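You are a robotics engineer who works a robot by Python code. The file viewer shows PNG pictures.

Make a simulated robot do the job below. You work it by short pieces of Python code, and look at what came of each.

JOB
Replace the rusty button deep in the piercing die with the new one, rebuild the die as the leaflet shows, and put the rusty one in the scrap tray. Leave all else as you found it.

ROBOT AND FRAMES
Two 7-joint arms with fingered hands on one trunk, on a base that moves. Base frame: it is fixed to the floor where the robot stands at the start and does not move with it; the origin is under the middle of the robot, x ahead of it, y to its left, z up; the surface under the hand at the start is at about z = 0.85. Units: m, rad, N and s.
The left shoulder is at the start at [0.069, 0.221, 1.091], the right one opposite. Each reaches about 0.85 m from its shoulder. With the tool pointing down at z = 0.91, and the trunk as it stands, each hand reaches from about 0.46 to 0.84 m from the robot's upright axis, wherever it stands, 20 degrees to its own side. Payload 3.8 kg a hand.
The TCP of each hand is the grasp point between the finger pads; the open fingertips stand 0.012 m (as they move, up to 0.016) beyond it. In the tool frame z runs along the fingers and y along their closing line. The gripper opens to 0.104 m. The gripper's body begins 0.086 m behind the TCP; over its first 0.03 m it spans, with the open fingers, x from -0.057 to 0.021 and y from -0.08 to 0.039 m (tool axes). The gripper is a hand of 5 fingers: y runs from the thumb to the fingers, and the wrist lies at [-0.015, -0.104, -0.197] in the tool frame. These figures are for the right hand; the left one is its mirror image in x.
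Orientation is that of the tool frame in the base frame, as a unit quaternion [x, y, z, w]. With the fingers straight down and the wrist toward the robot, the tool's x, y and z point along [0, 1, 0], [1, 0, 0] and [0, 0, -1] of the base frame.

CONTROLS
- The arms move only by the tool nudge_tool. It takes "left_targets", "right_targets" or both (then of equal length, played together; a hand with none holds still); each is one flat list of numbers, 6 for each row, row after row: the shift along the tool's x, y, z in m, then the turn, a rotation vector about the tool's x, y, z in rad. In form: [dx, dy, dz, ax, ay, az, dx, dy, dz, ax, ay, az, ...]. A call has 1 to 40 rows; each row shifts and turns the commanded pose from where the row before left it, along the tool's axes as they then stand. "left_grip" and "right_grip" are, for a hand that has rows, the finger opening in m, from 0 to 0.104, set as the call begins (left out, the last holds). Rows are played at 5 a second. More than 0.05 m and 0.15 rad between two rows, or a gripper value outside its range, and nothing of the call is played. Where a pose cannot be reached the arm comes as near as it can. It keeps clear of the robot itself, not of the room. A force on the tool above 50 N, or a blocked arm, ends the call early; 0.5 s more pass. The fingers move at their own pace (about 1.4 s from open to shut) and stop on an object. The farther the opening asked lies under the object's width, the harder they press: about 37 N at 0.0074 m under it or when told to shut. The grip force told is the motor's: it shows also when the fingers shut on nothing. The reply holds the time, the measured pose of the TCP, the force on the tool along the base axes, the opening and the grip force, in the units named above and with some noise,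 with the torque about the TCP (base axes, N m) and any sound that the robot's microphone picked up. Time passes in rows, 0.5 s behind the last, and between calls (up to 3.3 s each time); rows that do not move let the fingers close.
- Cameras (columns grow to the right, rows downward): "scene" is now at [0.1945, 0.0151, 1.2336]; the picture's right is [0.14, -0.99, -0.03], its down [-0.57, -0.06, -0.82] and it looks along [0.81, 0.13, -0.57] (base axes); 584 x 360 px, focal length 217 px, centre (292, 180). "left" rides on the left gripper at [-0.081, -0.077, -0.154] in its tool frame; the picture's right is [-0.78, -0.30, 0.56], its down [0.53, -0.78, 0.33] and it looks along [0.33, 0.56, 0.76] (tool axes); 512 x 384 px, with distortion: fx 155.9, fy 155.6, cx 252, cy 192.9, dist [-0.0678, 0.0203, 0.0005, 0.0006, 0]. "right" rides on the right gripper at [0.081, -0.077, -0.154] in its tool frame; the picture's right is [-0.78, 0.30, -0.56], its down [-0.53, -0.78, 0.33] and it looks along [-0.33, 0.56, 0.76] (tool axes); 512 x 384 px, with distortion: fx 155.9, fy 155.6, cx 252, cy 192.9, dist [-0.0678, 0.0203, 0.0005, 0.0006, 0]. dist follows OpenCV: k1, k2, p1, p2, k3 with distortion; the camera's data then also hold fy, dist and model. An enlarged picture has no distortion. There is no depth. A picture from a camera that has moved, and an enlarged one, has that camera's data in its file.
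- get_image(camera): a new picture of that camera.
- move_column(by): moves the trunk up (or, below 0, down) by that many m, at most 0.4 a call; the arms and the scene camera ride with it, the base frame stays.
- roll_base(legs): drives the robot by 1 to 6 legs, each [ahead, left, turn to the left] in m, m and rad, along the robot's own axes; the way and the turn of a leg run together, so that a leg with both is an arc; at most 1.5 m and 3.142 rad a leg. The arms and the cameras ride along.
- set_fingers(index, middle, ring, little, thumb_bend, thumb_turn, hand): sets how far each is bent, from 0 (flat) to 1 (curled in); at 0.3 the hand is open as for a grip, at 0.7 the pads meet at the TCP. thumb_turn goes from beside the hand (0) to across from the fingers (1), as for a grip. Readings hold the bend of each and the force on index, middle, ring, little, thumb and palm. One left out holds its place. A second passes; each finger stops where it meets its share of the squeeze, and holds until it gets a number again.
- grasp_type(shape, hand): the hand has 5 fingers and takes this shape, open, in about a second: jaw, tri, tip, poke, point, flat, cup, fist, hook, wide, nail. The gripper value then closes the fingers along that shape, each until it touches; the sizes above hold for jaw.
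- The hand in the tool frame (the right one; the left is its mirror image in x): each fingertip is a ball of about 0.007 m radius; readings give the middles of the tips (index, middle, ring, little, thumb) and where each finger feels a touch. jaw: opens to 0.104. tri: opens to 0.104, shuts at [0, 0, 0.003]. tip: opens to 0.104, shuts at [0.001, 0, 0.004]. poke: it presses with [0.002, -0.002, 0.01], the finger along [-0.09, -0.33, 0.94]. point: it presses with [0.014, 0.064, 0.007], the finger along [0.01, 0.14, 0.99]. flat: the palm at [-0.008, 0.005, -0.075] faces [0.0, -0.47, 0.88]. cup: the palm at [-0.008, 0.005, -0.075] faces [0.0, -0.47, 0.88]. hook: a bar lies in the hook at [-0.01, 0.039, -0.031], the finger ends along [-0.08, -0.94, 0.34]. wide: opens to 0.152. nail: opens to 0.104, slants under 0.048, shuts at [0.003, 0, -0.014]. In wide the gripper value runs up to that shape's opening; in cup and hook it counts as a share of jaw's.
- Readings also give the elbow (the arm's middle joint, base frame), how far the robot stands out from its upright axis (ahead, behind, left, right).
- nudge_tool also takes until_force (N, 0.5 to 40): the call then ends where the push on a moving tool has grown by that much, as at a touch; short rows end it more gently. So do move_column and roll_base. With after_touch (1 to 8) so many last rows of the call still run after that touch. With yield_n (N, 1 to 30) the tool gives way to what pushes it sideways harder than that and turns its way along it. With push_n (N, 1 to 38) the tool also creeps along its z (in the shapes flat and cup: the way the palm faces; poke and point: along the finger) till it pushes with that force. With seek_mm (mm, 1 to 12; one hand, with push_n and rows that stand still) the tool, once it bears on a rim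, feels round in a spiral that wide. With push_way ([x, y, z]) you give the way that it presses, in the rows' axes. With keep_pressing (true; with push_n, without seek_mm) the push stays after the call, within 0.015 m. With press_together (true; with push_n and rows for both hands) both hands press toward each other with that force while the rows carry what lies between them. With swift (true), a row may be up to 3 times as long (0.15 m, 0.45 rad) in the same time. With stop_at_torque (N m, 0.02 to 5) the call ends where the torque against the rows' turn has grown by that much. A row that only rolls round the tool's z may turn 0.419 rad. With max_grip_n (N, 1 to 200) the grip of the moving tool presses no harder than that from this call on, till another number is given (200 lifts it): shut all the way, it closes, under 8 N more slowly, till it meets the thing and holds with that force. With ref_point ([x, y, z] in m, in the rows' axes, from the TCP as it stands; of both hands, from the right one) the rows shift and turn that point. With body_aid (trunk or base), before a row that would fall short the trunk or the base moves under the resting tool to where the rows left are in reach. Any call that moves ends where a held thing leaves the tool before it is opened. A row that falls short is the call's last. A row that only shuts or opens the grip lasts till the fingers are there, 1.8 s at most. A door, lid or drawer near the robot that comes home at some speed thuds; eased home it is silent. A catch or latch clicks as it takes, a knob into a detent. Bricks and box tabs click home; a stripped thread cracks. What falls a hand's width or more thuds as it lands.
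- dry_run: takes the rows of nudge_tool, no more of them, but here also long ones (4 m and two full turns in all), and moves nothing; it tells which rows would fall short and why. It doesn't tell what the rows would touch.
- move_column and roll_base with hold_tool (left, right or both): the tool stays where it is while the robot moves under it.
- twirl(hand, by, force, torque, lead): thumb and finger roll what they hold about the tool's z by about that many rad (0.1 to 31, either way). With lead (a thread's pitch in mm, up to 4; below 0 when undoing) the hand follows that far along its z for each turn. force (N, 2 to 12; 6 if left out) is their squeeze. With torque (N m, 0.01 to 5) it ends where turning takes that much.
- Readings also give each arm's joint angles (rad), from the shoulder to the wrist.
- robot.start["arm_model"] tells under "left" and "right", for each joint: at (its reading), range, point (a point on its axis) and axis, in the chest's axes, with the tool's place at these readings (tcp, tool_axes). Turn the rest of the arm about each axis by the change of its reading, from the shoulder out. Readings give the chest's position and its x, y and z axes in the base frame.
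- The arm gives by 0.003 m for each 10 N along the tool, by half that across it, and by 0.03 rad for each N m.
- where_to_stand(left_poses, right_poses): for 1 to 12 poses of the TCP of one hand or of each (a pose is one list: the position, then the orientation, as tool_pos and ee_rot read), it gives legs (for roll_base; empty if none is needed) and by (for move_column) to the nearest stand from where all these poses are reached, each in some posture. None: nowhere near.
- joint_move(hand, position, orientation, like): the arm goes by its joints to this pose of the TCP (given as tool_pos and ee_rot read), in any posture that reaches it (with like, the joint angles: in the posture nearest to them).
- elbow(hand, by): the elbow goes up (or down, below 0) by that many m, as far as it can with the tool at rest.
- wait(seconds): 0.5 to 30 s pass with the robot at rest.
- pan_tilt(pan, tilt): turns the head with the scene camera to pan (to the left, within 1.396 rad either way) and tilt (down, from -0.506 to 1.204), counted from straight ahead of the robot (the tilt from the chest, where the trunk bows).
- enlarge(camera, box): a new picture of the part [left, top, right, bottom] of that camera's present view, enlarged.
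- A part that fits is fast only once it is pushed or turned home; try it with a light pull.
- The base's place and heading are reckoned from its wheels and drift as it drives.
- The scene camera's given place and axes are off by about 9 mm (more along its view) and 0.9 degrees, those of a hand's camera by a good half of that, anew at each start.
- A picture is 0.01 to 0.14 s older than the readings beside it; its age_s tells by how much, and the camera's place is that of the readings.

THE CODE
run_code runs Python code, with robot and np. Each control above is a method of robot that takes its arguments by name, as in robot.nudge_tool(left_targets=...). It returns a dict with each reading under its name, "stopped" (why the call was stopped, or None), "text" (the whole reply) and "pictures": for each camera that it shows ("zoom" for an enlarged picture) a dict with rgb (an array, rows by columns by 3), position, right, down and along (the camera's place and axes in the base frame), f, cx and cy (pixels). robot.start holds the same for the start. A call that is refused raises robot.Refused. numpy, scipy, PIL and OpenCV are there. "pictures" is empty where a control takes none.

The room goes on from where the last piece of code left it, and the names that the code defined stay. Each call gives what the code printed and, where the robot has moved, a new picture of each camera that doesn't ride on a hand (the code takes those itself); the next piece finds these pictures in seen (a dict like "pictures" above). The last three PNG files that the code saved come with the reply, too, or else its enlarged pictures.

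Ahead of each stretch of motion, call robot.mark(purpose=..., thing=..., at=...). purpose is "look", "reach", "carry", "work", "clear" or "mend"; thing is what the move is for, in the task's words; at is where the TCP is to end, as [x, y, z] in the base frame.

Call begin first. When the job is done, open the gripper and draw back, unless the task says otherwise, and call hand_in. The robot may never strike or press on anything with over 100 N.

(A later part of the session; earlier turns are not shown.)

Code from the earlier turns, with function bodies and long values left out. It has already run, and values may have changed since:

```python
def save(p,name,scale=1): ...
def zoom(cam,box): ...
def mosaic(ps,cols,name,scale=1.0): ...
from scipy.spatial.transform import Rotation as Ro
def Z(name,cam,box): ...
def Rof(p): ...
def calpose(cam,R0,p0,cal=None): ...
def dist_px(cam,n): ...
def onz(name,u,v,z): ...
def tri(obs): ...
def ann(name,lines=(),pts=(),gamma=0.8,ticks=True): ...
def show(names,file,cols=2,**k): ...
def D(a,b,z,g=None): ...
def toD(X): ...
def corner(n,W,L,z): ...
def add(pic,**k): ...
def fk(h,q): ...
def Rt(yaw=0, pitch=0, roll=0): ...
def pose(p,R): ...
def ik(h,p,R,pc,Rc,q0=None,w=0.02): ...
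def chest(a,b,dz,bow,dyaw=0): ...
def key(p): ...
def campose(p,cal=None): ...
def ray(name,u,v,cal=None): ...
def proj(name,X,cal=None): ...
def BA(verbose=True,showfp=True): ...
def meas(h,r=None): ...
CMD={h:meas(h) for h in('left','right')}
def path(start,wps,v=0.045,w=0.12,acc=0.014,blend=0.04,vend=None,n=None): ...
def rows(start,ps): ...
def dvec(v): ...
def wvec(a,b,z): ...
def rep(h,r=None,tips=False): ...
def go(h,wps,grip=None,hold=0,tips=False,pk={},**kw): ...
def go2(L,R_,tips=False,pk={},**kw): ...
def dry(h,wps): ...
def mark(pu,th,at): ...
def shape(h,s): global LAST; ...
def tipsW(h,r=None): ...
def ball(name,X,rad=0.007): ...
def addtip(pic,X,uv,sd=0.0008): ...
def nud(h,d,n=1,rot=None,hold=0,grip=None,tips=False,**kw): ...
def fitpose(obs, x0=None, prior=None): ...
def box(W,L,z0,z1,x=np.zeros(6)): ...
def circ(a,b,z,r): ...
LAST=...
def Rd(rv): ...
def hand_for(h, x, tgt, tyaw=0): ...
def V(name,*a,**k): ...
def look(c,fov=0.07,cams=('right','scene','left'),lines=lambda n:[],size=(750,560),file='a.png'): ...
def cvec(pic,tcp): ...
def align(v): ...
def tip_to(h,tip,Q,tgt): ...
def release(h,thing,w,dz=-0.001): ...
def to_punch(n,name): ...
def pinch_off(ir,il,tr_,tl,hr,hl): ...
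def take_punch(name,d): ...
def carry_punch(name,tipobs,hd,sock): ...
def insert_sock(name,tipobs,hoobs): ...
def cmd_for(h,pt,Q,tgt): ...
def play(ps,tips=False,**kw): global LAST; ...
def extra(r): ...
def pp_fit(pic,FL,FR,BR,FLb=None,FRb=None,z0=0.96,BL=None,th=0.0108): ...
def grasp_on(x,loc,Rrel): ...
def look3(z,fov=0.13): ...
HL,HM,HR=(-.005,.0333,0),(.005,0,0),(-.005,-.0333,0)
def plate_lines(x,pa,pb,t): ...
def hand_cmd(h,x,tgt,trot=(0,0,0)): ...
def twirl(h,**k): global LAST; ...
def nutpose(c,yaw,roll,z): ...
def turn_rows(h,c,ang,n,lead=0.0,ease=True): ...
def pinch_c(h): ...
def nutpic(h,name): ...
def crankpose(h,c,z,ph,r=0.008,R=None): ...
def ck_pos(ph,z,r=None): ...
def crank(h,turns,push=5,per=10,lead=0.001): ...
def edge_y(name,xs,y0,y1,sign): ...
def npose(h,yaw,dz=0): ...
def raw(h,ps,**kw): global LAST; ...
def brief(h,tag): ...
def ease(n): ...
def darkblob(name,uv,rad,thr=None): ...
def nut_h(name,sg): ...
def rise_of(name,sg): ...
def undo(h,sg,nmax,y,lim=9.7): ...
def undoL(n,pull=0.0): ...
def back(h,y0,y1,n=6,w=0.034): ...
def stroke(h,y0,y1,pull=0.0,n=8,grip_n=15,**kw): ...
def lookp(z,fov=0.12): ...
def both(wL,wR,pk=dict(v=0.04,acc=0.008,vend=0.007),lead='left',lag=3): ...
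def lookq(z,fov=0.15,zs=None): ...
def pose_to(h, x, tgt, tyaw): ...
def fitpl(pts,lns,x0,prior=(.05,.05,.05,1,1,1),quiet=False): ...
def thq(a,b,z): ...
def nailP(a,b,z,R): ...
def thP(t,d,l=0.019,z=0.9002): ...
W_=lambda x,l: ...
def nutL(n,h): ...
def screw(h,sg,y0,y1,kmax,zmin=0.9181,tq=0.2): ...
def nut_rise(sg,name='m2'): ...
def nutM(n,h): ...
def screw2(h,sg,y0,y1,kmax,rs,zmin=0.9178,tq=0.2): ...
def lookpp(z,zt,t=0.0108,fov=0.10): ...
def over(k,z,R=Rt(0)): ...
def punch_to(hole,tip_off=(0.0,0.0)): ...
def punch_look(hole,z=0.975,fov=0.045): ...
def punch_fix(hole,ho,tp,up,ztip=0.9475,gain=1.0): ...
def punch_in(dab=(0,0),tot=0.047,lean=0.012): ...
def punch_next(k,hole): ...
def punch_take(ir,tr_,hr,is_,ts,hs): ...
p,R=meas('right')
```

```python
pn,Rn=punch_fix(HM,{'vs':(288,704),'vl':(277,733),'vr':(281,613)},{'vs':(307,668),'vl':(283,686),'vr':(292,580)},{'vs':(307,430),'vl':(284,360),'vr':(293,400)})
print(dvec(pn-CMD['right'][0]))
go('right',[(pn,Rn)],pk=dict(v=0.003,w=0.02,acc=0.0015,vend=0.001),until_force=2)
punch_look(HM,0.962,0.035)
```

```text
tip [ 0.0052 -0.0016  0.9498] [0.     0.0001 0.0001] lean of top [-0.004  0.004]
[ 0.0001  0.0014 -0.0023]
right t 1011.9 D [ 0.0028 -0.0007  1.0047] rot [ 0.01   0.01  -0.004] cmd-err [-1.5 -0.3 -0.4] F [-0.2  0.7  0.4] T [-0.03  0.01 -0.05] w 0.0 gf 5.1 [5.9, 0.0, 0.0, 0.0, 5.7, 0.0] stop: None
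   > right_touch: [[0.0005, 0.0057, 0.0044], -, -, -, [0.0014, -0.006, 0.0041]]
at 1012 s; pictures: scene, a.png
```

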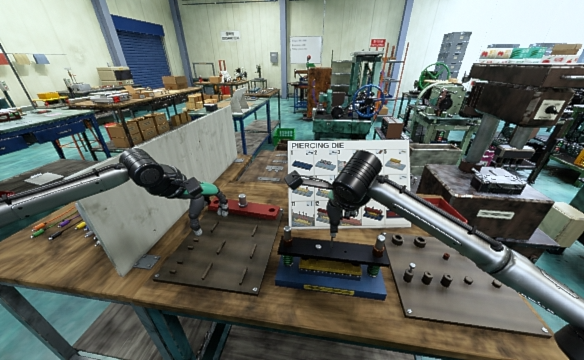

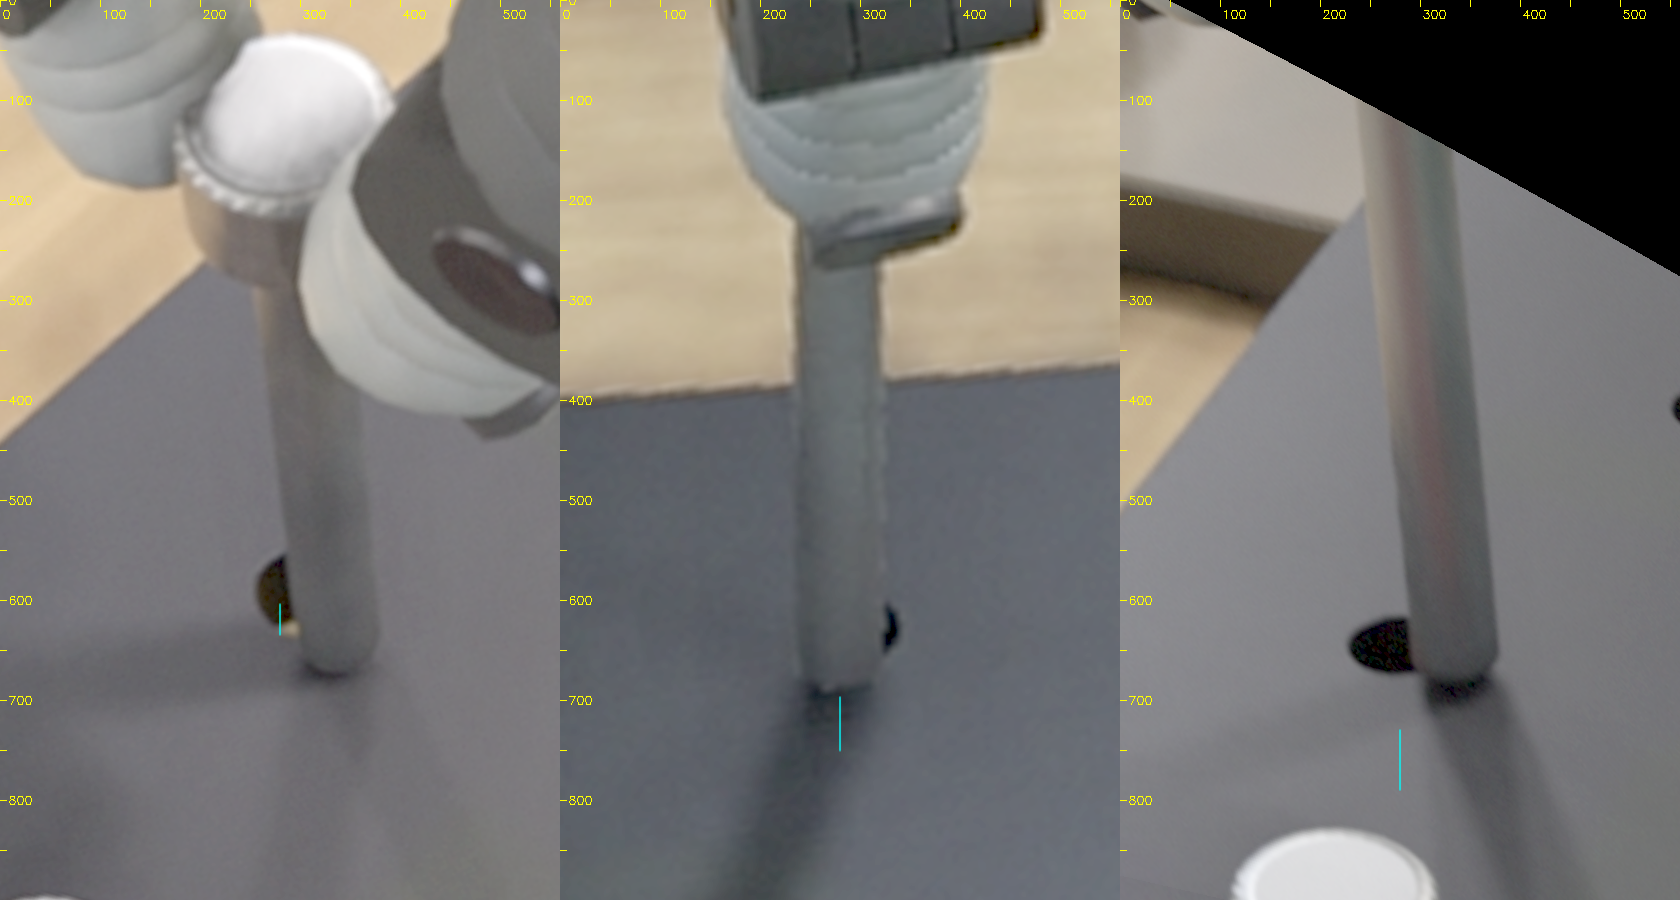

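```python
print(LAST['right_fingertips'],LAST['right_bend'])
pn,Rn=punch_fix(HM,{'vs':(291,630),'vl':(276,644),'vr':(302,595)},{'vs':(281,666),'vl':(337,660),'vr':(339,642)},{'vs':(278,300),'vl':(290,200),'vr':(314,420)},ztip=0.9485)
print(dvec(pn-CMD['right'][0]))
p,R=CMD['right']
go('right',[((p+pn)/2+[0,0,0.001],Ro.from_rotvec(0.5*Ro.from_matrix(Rn@R.T).as_rotvec()).as_matrix()@R),(pn,Rn)],pk=dict(v=0.003,w=0.025,acc=0.0015,vend=0.001,blend=0.002),until_force=2,tips=True)
punch_look(HM,0.962,0.035)
```

```text
[[0.0019, 0.0092, 0.0054], [-0.0073, -0.0019, -0.0569], [-0.0249, -0.005, -0.0636], [-0.0367, -0.0059, -0.0687], [0.0008, -0.012, 0.0031]] [0.64, 1.0, 1.0, 1.0, 0.68, 1.0]
tip [0.0005 0.0011 0.947 ] [0.0003 0.0002 0.0001] lean of top [ 0.097 -0.006]
[-0.0011 -0.0008  0.0014]
right t 1013.6 D [ 0.0016 -0.0004  1.0067] rot [ 0.005 -0.088 -0.003] cmd-err [-1.1  1.   0.3] F [-0.3 -0.1 -0.7] T [-0.02 -0.02 -0.02] w 0.0018 gf 5.1 [6.9, 0.0, 0.0, 0.1, 7.0, 0.0] stop: None
   tips [[0.0015, 0.0106, 0.0041], [-0.0073, -0.0019, -0.0569], [-0.0249, -0.005, -0.0636], [-0.0367, -0.0059, -0.0687], [0.0005, -0.0121, 0.0039]] bend [0.65, 1.0, 1.0, 1.0, 0.68, 1.0] q [1.225, 0.443, -1.114, 1.789, 0.557, -1.574, 1.091] elbow [-0.2598 -0.302   1.0996]
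   > right_touch: [[0.0012, 0.0056, 0.0055], -, -, -, [0.0005, -0.0083, 0.0043]]
at 1014 s; pictures: scene, a.png
```

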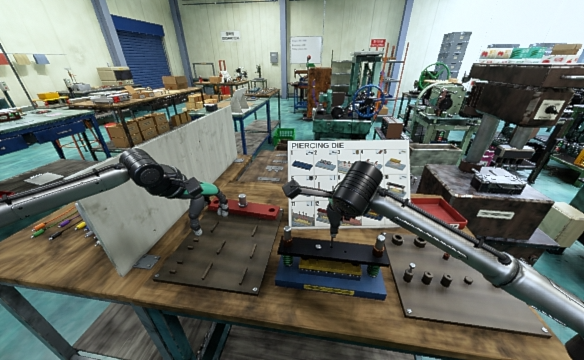

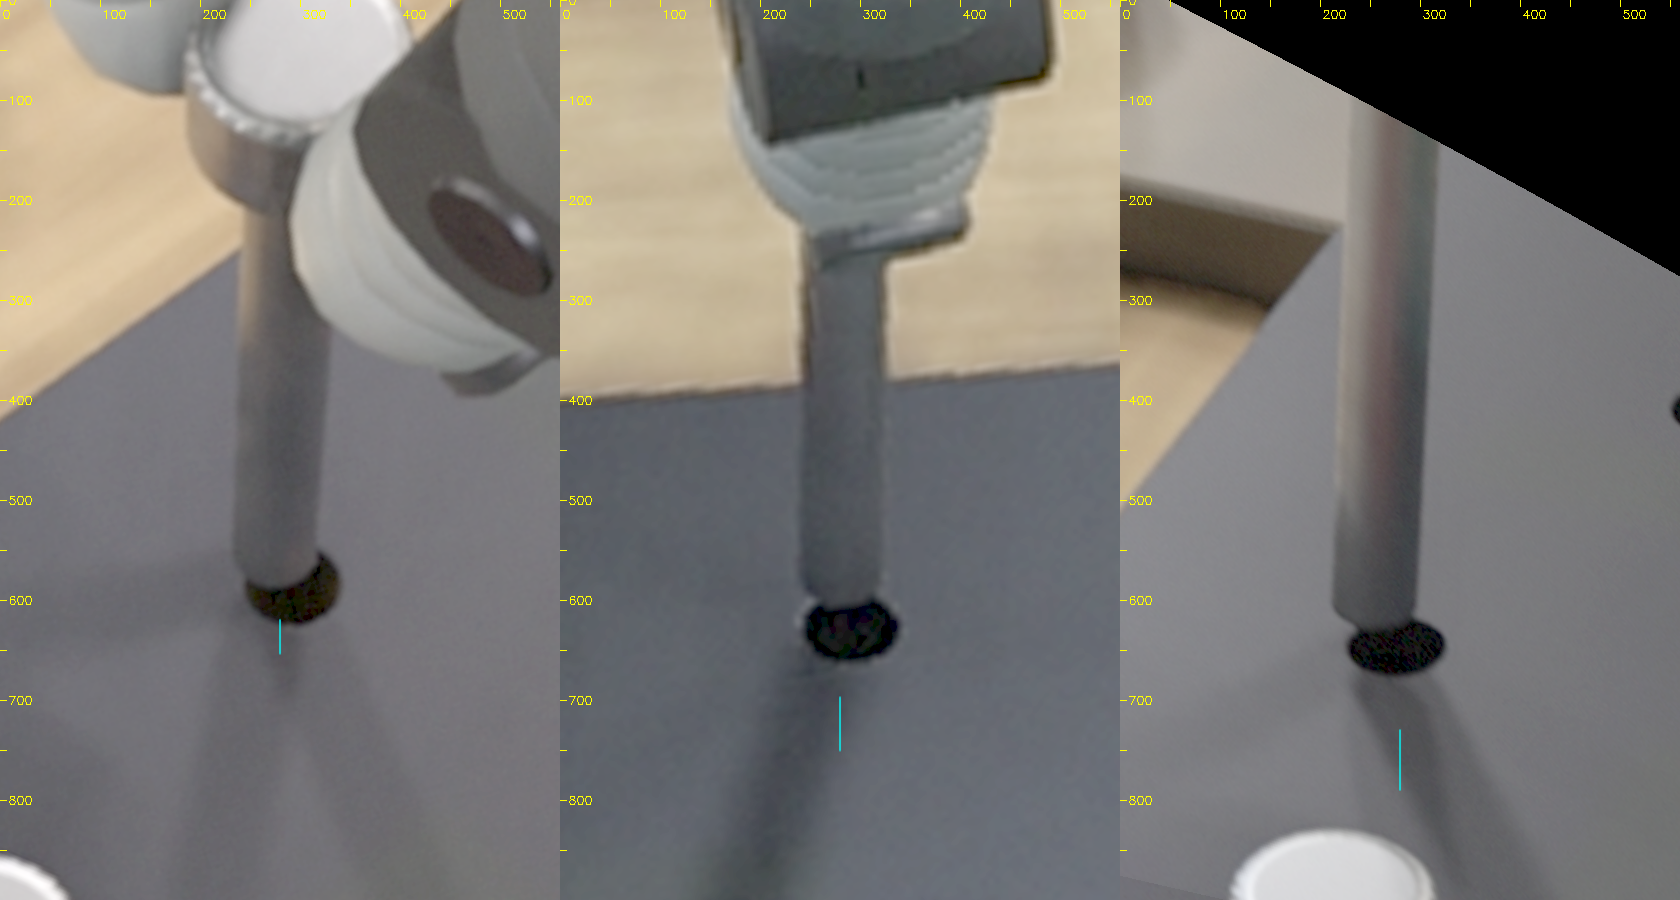

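```python
pn,Rn=punch_fix(HM,{'vs':(291,630),'vl':(276,646),'vr':(293,585)},{'vs':(280,582),'vl':(254,609),'vr':(274,556)},{'vs':(284,300),'vl':(272,200),'vr':(284,340)},ztip=0.9472)
print(dvec(pn-CMD['right'][0]))
go('right',[(pn,Rn)],pk=dict(v=0.003,w=0.02,acc=0.0015,vend=0.001),until_force=2,tips=True)
punch_look(HM,0.962,0.035)
```

```text
tip [0.0062 0.0006 0.949 ] [0.0001 0.     0.0001] lean of top [-0.036 -0.008]
[ 0.0008 -0.0002 -0.0017]
right t 1014.8 D [ 0.004  -0.0006  1.0038] rot [-0.005 -0.054  0.   ] cmd-err [ 0.9  0.6 -1. ] F [-0.5  0.5  0. ] T [ 0.03 -0.    0.  ] w 0.0018 gf 5.3 [7.0, 0.1, 0.0, 0.1, 6.9, 0.0] stop: None
   tips [[0.0015, 0.0106, 0.0041], [-0.0073, -0.0019, -0.0569], [-0.0249, -0.005, -0.0636], [-0.0367, -0.0059, -0.0687], [0.0005, -0.0121, 0.0039]] bend [0.65, 1.0, 1.0, 1.0, 0.68, 1.0] q [1.234, 0.428, -1.108, 1.752, 0.586, -1.585, 1.066] elbow [-0.2578 -0.295   1.1005]
   > right_touch: [[0.0008, 0.0045, 0.0058], -, -, -, [0.0002, -0.0065, 0.0038]]
at 1015 s; pictures: scene, a.png
```

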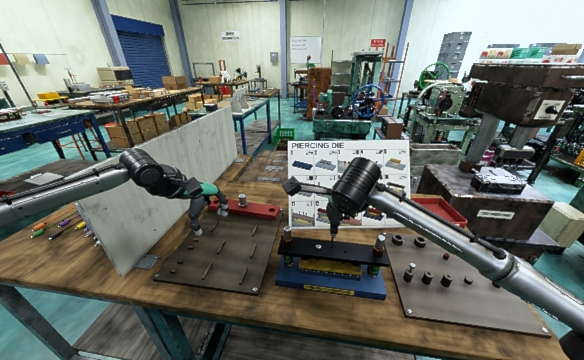

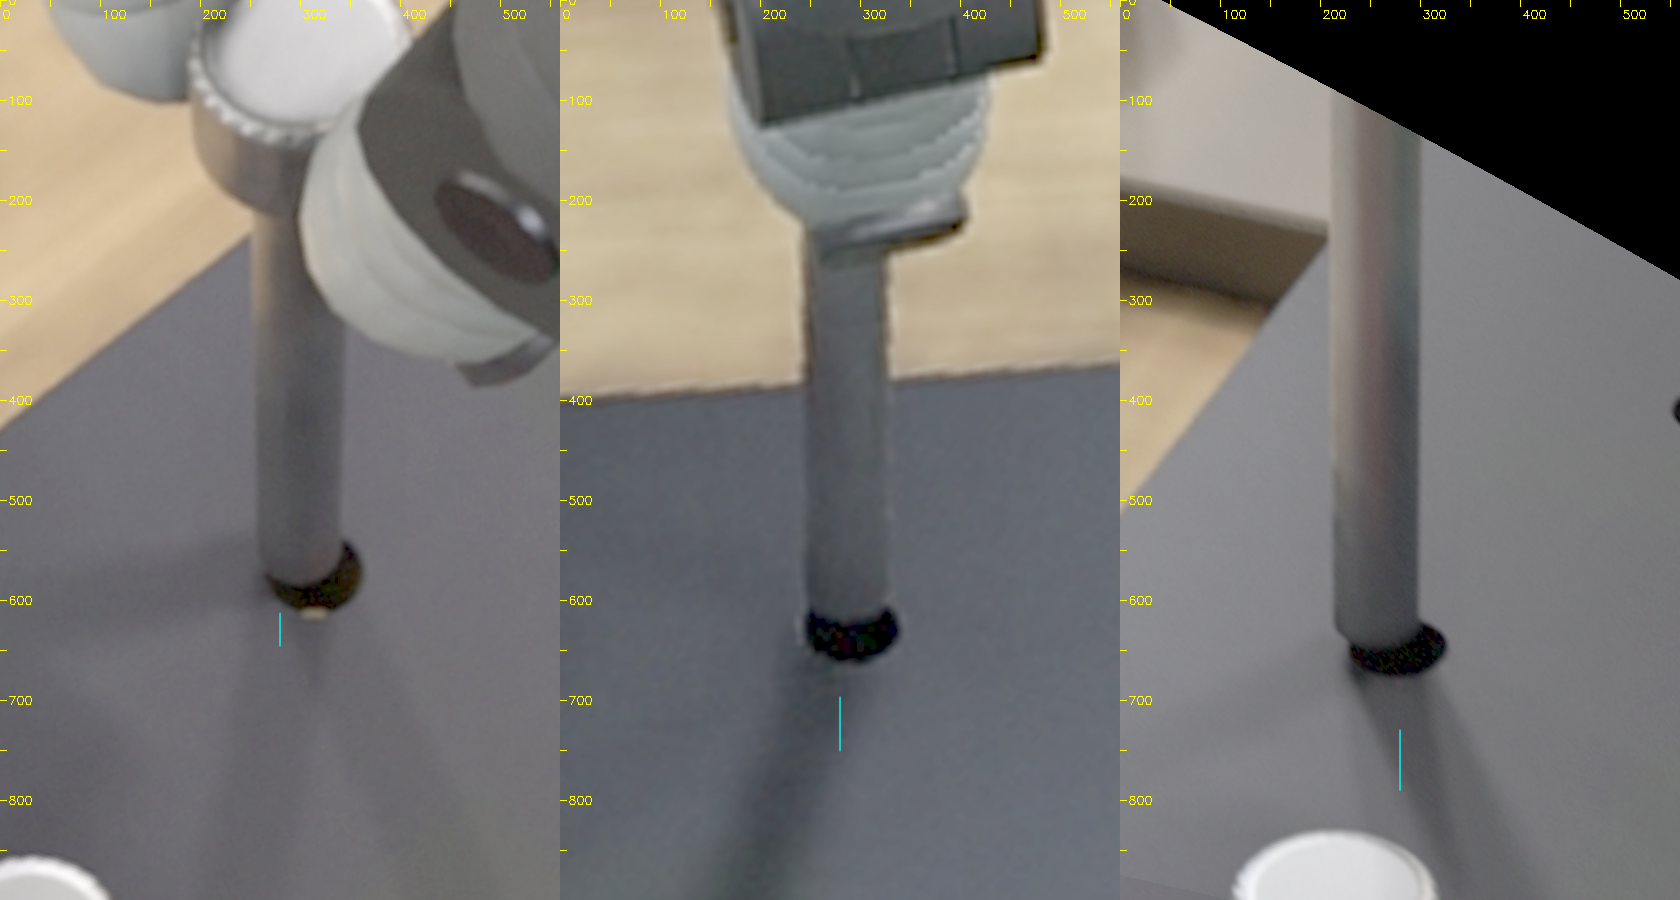

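```python
import inspect
print(CMD['right'],toD(meas('right')[0]))
```

```text
(array([0.6901, 0.0994, 1.0044]), array([[ 0.3   ,  0.9527,  0.0496],
       [ 0.9539, -0.2993, -0.0206],
       [-0.0047,  0.0535, -0.9986]])) [ 0.004  -0.0006  1.0038]
at 1015 s; pictures: none, as the robot has not moved
```

```python
mark('carry','middle punch over its hole',CMD['right'][0]+wvec(-0.0013,-0.0003,0))
nud('right',(-0.0013,-0.0003,0))
punch_look(HM,0.962,0.035)
```

```text
right t 1015.5 D [ 0.0018 -0.0021  1.006 ] rot [-0.003 -0.055 -0.003] cmd-err [-0.4 -0.8  1.6] F [-0.1  0.3 -0.4] T [ 0.01 -0.01  0.  ] w 0.0018 gf 5.3 [6.9, 0.0, 0.1, 0.1, 7.0, 0.0] stop: None
   > right_touch: [[0.0006, 0.0053, 0.0049], -, -, -, [0.0009, -0.0072, 0.0037]]
at 1016 s; pictures: scene, a.png
```

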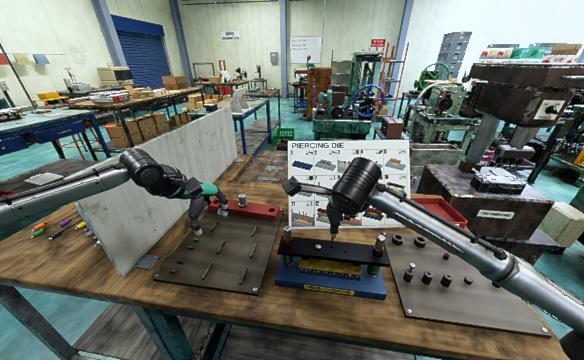

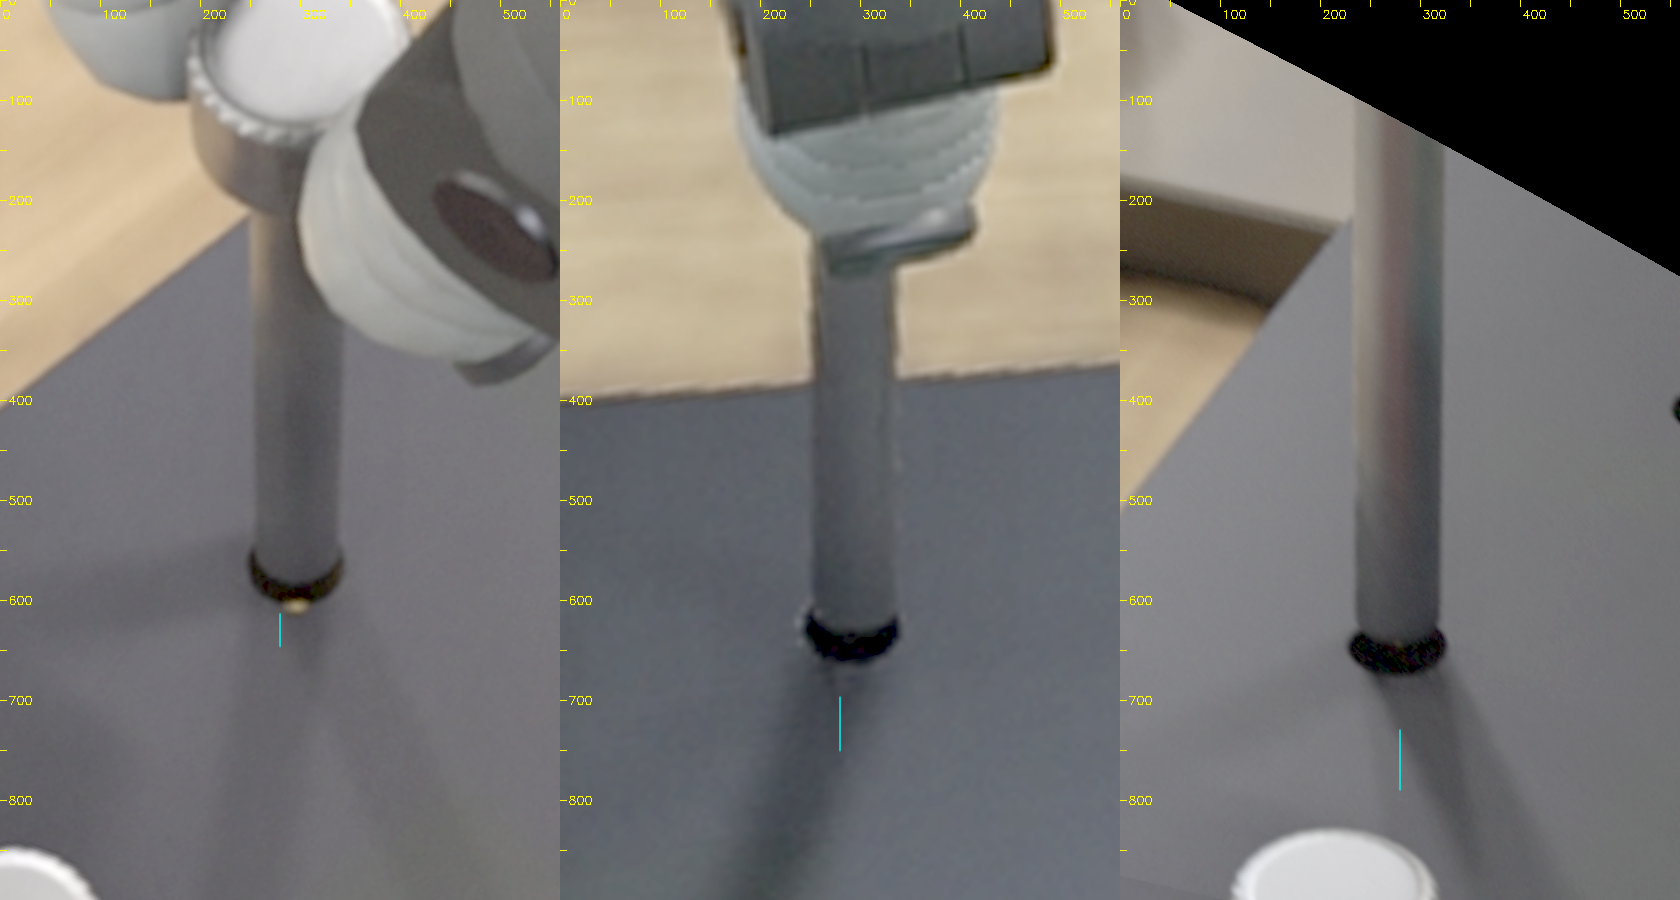

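```python
r=punch_in()
punch_look(HM,0.955,0.045)
```

```text
right t 1019.7 D [ 0.001  -0.0014  0.96  ] rot [ 0.006 -0.052 -0.003] cmd-err [-1.   0.5  2.5] F [-1.2  0.1  1.2] T [0.01 0.03 0.02] w 0.0011 gf 5.0 [6.5, 0.1, 0.0, 0.0, 7.6, 0.1] stop: stopped in row 18 (right hand): the force on the tool changed by as much as was asked; the commanded pose now lies on the row's line, as far along as the tool got
   tips [[0.0015, 0.0106, 0.0041], [-0.0073, -0.0019, -0.0569], [-0.0249, -0.005, -0.0636], [-0.0367, -0.0059, -0.0687], [-0.0005, -0.0121, 0.0025]] bend [0.64, 1.0, 1.0, 1.0, 0.68, 1.0] q [1.155, 0.443, -1.141, 1.749, 0.52, -1.51, 1.094] elbow [-0.2666 -0.2973  1.0793]
   > right_touch: [[0.0009, 0.0056, 0.0047], -, -, -, [0.0013, -0.0074, 0.0048]]
at 1020 s; pictures: scene, a.png
```

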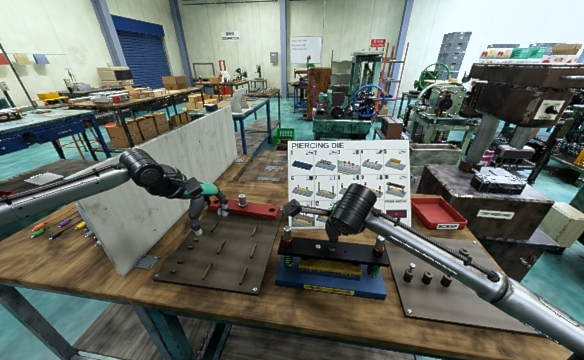

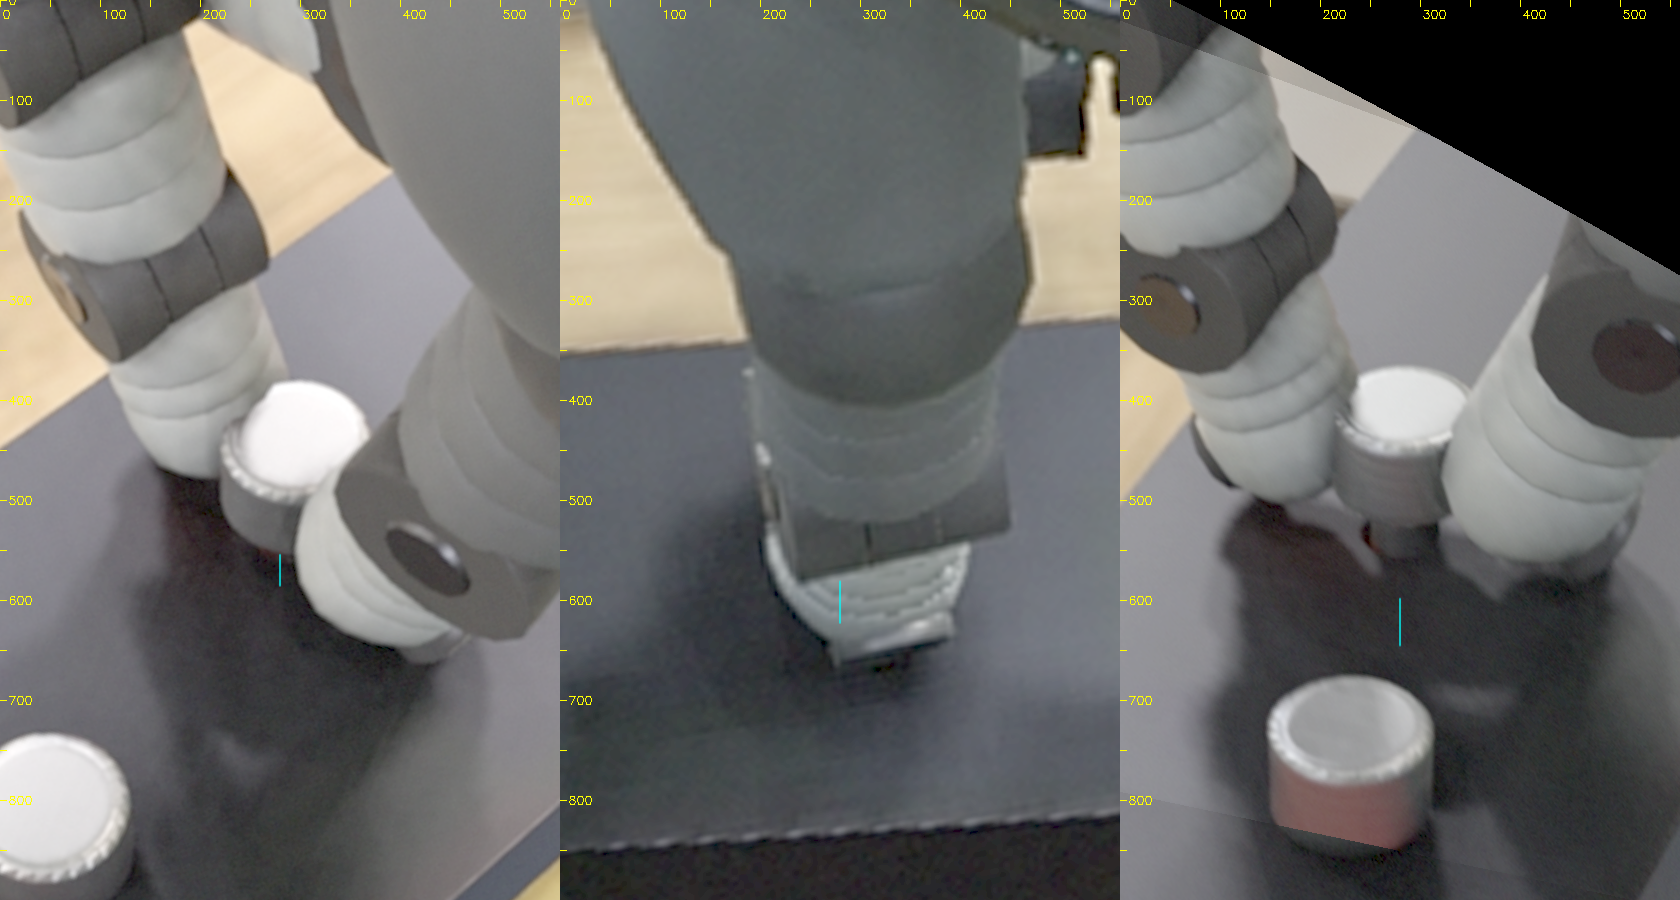

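```python
punch_next('R',HM)
```

```text
right t 1021.6 D [ 0.0031 -0.0017  0.9603] rot [ 0.006 -0.052 -0.003] cmd-err [ 2.1 -0.3 -0.5] F [-0.1 -0.   0.4] T [-0.02  0.04 -0.02] w 0.0221 gf 0.1 [0.0, 0.0, 0.0, 0.0, 0.3, 0.0] stop: None
right t 1025.1 D [ 0.003  -0.2021  0.9322] rot [-0.004  0.001  0.002] cmd-err [-0.5 -1.4  0.4] F [-0.  -0.3  0. ] T [-0.02 -0.02 -0.01] w 0.0225 gf 0.0 [0.0, 0.1, 0.0, 0.0, 0.0, 0.0] stop: None
   tips [[0.0002, 0.02, 0.0041], [-0.0084, -0.0034, -0.0478], [-0.025, -0.0066, -0.055], [-0.0361, -0.0078, -0.0624], [0.0, -0.0214, 0.0045]] bend [0.59, 0.93, 0.95, 0.96, 0.62, 1.0] q [0.956, 0.939, -0.93, 1.85, 0.754, -1.244, 0.794] elbow [-0.3566 -0.4182  1.0909]
at 1025 s; pictures: scene, a.png, b.png
```

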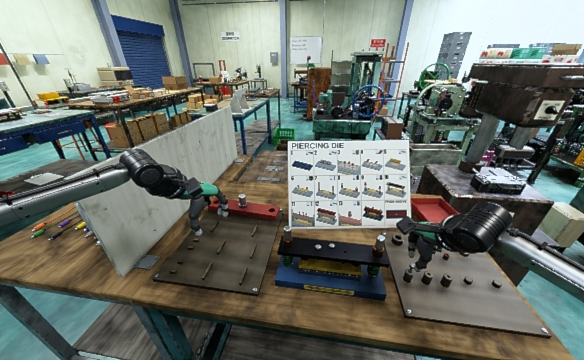

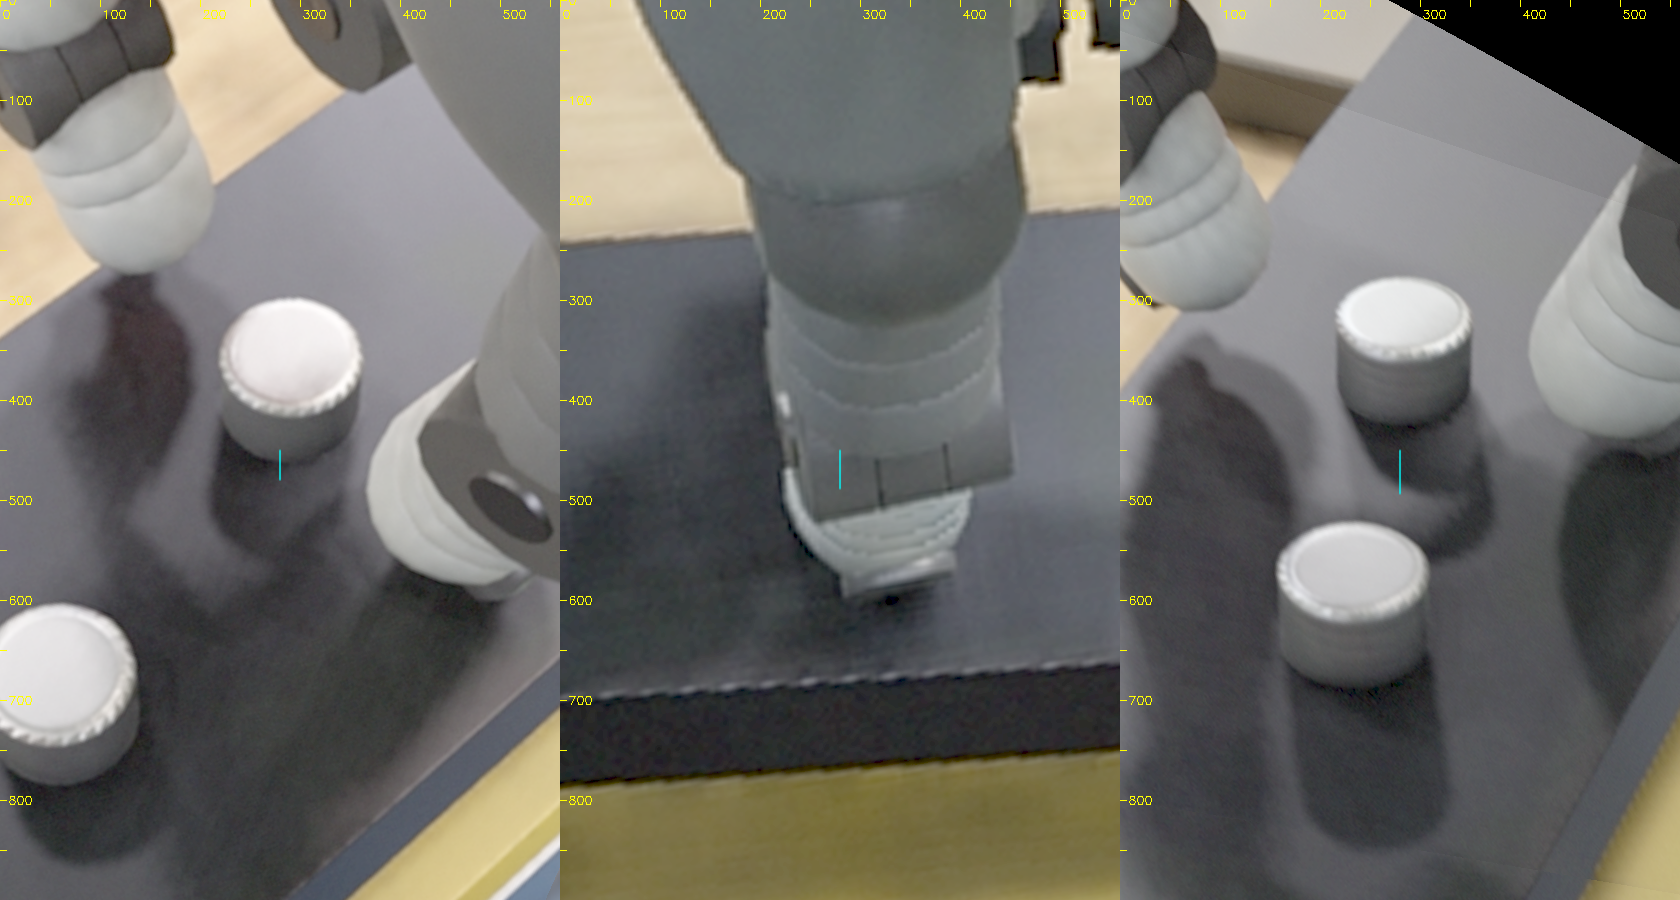

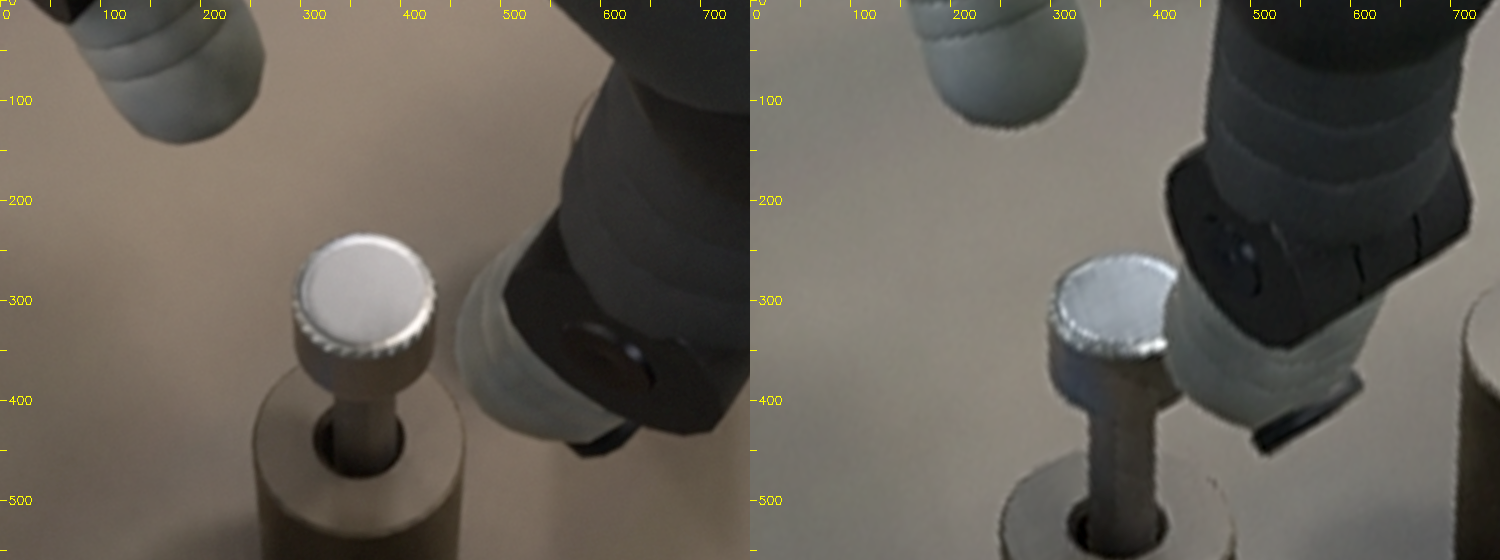

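```python
def punch_take(ir,tr_,hr,is_,ts,hs):
    ti=toD(tri([('vr',*ir),('vs',*is_)])[0]); tt=toD(tri([('vr',*tr_),('vs',*ts)])[0]); hd=toD(tri([('vr',*hr),('vs',*hs)])[0])
    d=hd-(ti+tt)/2; print('head - pinch',d,ti,tt,hd)
    assert np.abs(d[:2]).max()<0.005
    nud('right',(d[0],d[1],float(np.clip(d[2]-0.0043,-0.0155,-0.0125))),3)
    p,R=CMD['right']
    play({'right':[(p,R)]*2},right_grip=0.0,max_grip_n=5,tips=True)
    ff=LAST['right_finger forces']
    if min(ff[0],ff[4])>3 and LAST['right_width']>0.0005:
        p,R=CMD['right']; mark('carry','punch out of its socket and to its hole',p+[0,0,0.045])
        go('right',[(p+[0,0,0.045],R)],pk=dict(v=0.014,acc=0.004,vend=0.008),tips=True)
    p,R=meas('right'); look(p+[0,0,-0.027],0.10,cams=('right','scene'),size=(750,750))
mark('reach','right punch in its socket',over('R',0.913)[0])
punch_take((182,62),(560,339),(365,293),(255,48),(511,330),(372,305))
```

```text
head - pinch [-0.0017  0.0017 -0.0108] [ 0.0276 -0.2025  0.9258] [-0.0127 -0.2027  0.9269] [ 0.0057 -0.2009  0.9156]
right t 1026.0 D [ 0.0021 -0.1999  0.9169] rot [-0.004  0.001  0.002] cmd-err [ 0.5 -0.4  0. ] F [ 1.3 -0.4  0. ] T [-0.02 -0.01 -0.01] w 0.0225 gf 0.1 [0.1, 0.0, 0.0, 0.0, 0.1, 0.0] stop: None
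right t 1027.5 D [ 0.0022 -0.2     0.9169] rot [-0.004  0.001  0.002] cmd-err [ 0.3 -0.3  0. ] F [ 0.2  0.6 -0.1] T [-0.   -0.03 -0.03] w 0.0052 gf 4.8 [6.0, 0.0, 0.1, 0.0, 6.0, 0.0] stop: None
   tips [[0.0008, 0.0108, 0.003], [-0.0079, -0.003, -0.0532], [-0.0248, -0.0086, -0.0613], [-0.036, -0.0081, -0.0665], [-0.0005, -0.0115, 0.0036]] bend [0.66, 0.97, 0.99, 1.0, 0.69, 1.0] q [0.93, 0.935, -0.941, 1.848, 0.726, -1.222, 0.81] elbow [-0.362  -0.419   1.0871]
   > left_mean force: [-0.11, 0.03, -0.17]
   > right_mean force: [0.12, 0.0, -0.05]
   > right_touch: [[0.0001, 0.0057, 0.0037], -, -, -, [0.0001, -0.0041, 0.0038]]
right t 1029.0 D [ 0.0031 -0.1999  0.9617] rot [-0.004  0.001  0.002] cmd-err [ 1.1 -0.1 -0.2] F [-0.4 -0.  -0.5] T [ 0.06 -0.01 -0.04] w 0.0052 gf 5.0 [6.0, 0.1, 0.1, 0.0, 6.1, 0.1] stop: None
   tips [[0.0008, 0.0108, 0.003], [-0.0082, -0.0032, -0.0555], [-0.0257, -0.0048, -0.0636], [-0.0375, -0.0058, -0.0691], [-0.0005, -0.0115, 0.0036]] bend [0.66, 0.99, 1.0, 1.0, 0.69, 1.0] q [0.993, 0.939, -0.895, 1.876, 0.792, -1.314, 0.782] elbow [-0.3489 -0.4222  1.101 ]
   > right_touch: [[-0.0011, 0.0061, 0.0038], -, -, -, [0.0001, -0.0055, 0.0042]]
at 1029 s; pictures: scene, a.png
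```

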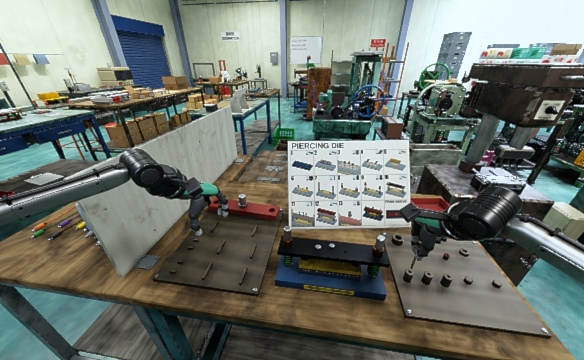

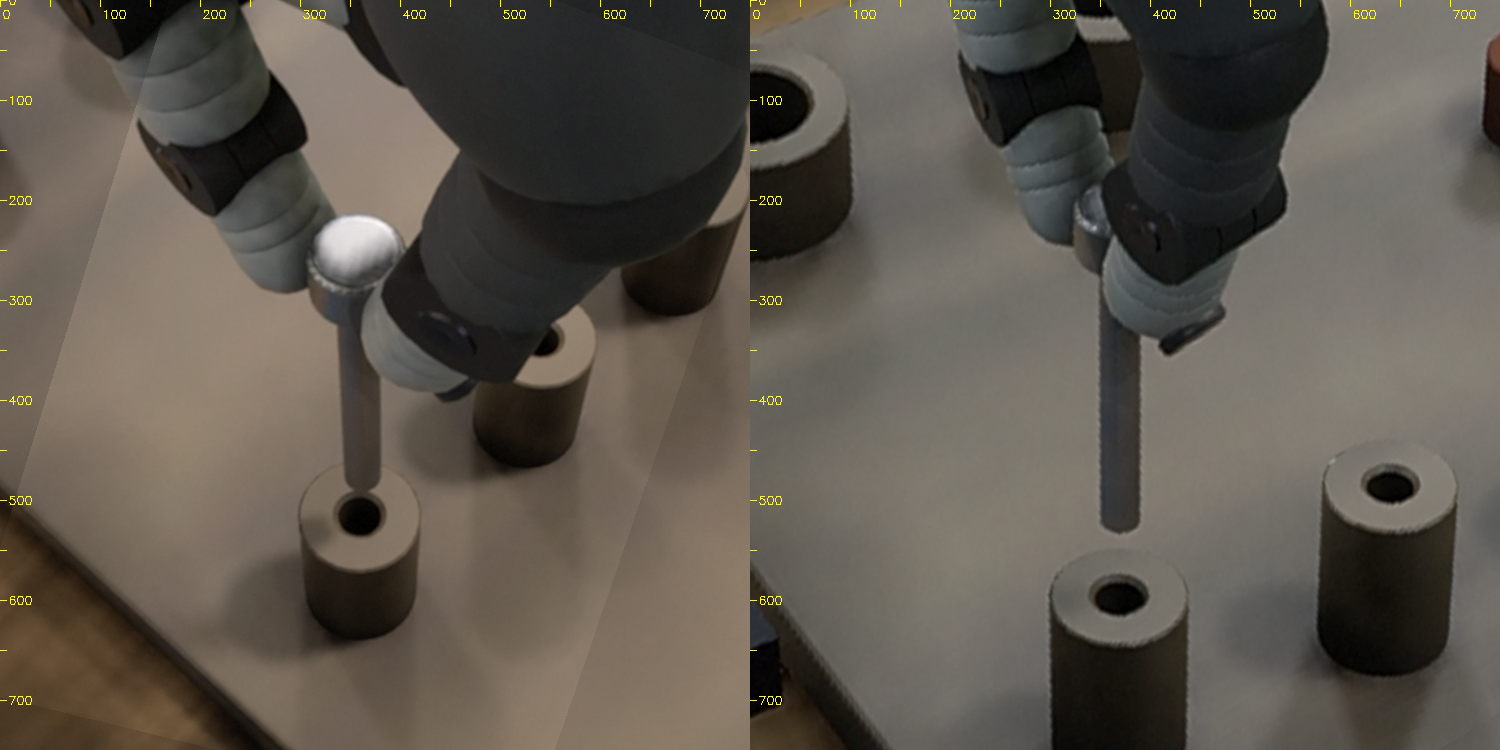

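```python
X,e=tri([('vr',363,474),('vs',370,519)]); Hh,e2=tri([('vr',356,247),('vs',368,207)])
pm=toD(meas('right')[0]); print(toD(X),e,toD(Hh),e2,pm,toD(X)-pm)
print(toD(tri([('vr',360,516),('vs',370,597)])[0]))
print(toD(CMD['right'][0]))
```

```text
[ 0.0036 -0.1986  0.908 ] [0.0007 0.0007] [ 0.0059 -0.2     0.9615] [0.0004 0.0004] [ 0.0031 -0.1999  0.9617] [ 0.0005  0.0013 -0.0537]
[ 0.0045 -0.199   0.892 ]
[ 0.0024 -0.1998  0.9618]
at 1029 s; pictures: none, as the robot has not moved
```

```python
punch_to(HR,(0.0012,0.0006))
```

```text
right t 1032.0 D [-0.0064 -0.0346  1.0073] rot [-0.004 -0.002  0.002] cmd-err [ 0.3 -0.2 -0.2] F [ 1.1  0.3 -1.1] T [-0.01  0.01  0.03] w 0.0052 gf 5.1 [6.0, 0.0, 0.0, 0.1, 6.0, 0.1] stop: None
   tips [[0.0008, 0.0108, 0.003], [-0.0082, -0.0032, -0.0555], [-0.0257, -0.0048, -0.0636], [-0.0375, -0.0058, -0.0691], [0.0005, -0.0107, 0.0027]] bend [0.66, 0.99, 1.0, 1.0, 0.69, 1.0] q [1.204, 0.51, -1.042, 1.812, 0.658, -1.614, 1.012] elbow [-0.2692 -0.3147  1.0984]
   > right_touch: [[0.0013, 0.0063, 0.0043], -, -, -, [0.0002, -0.0046, 0.004]]
at 1032 s; pictures: scene, a.png
```

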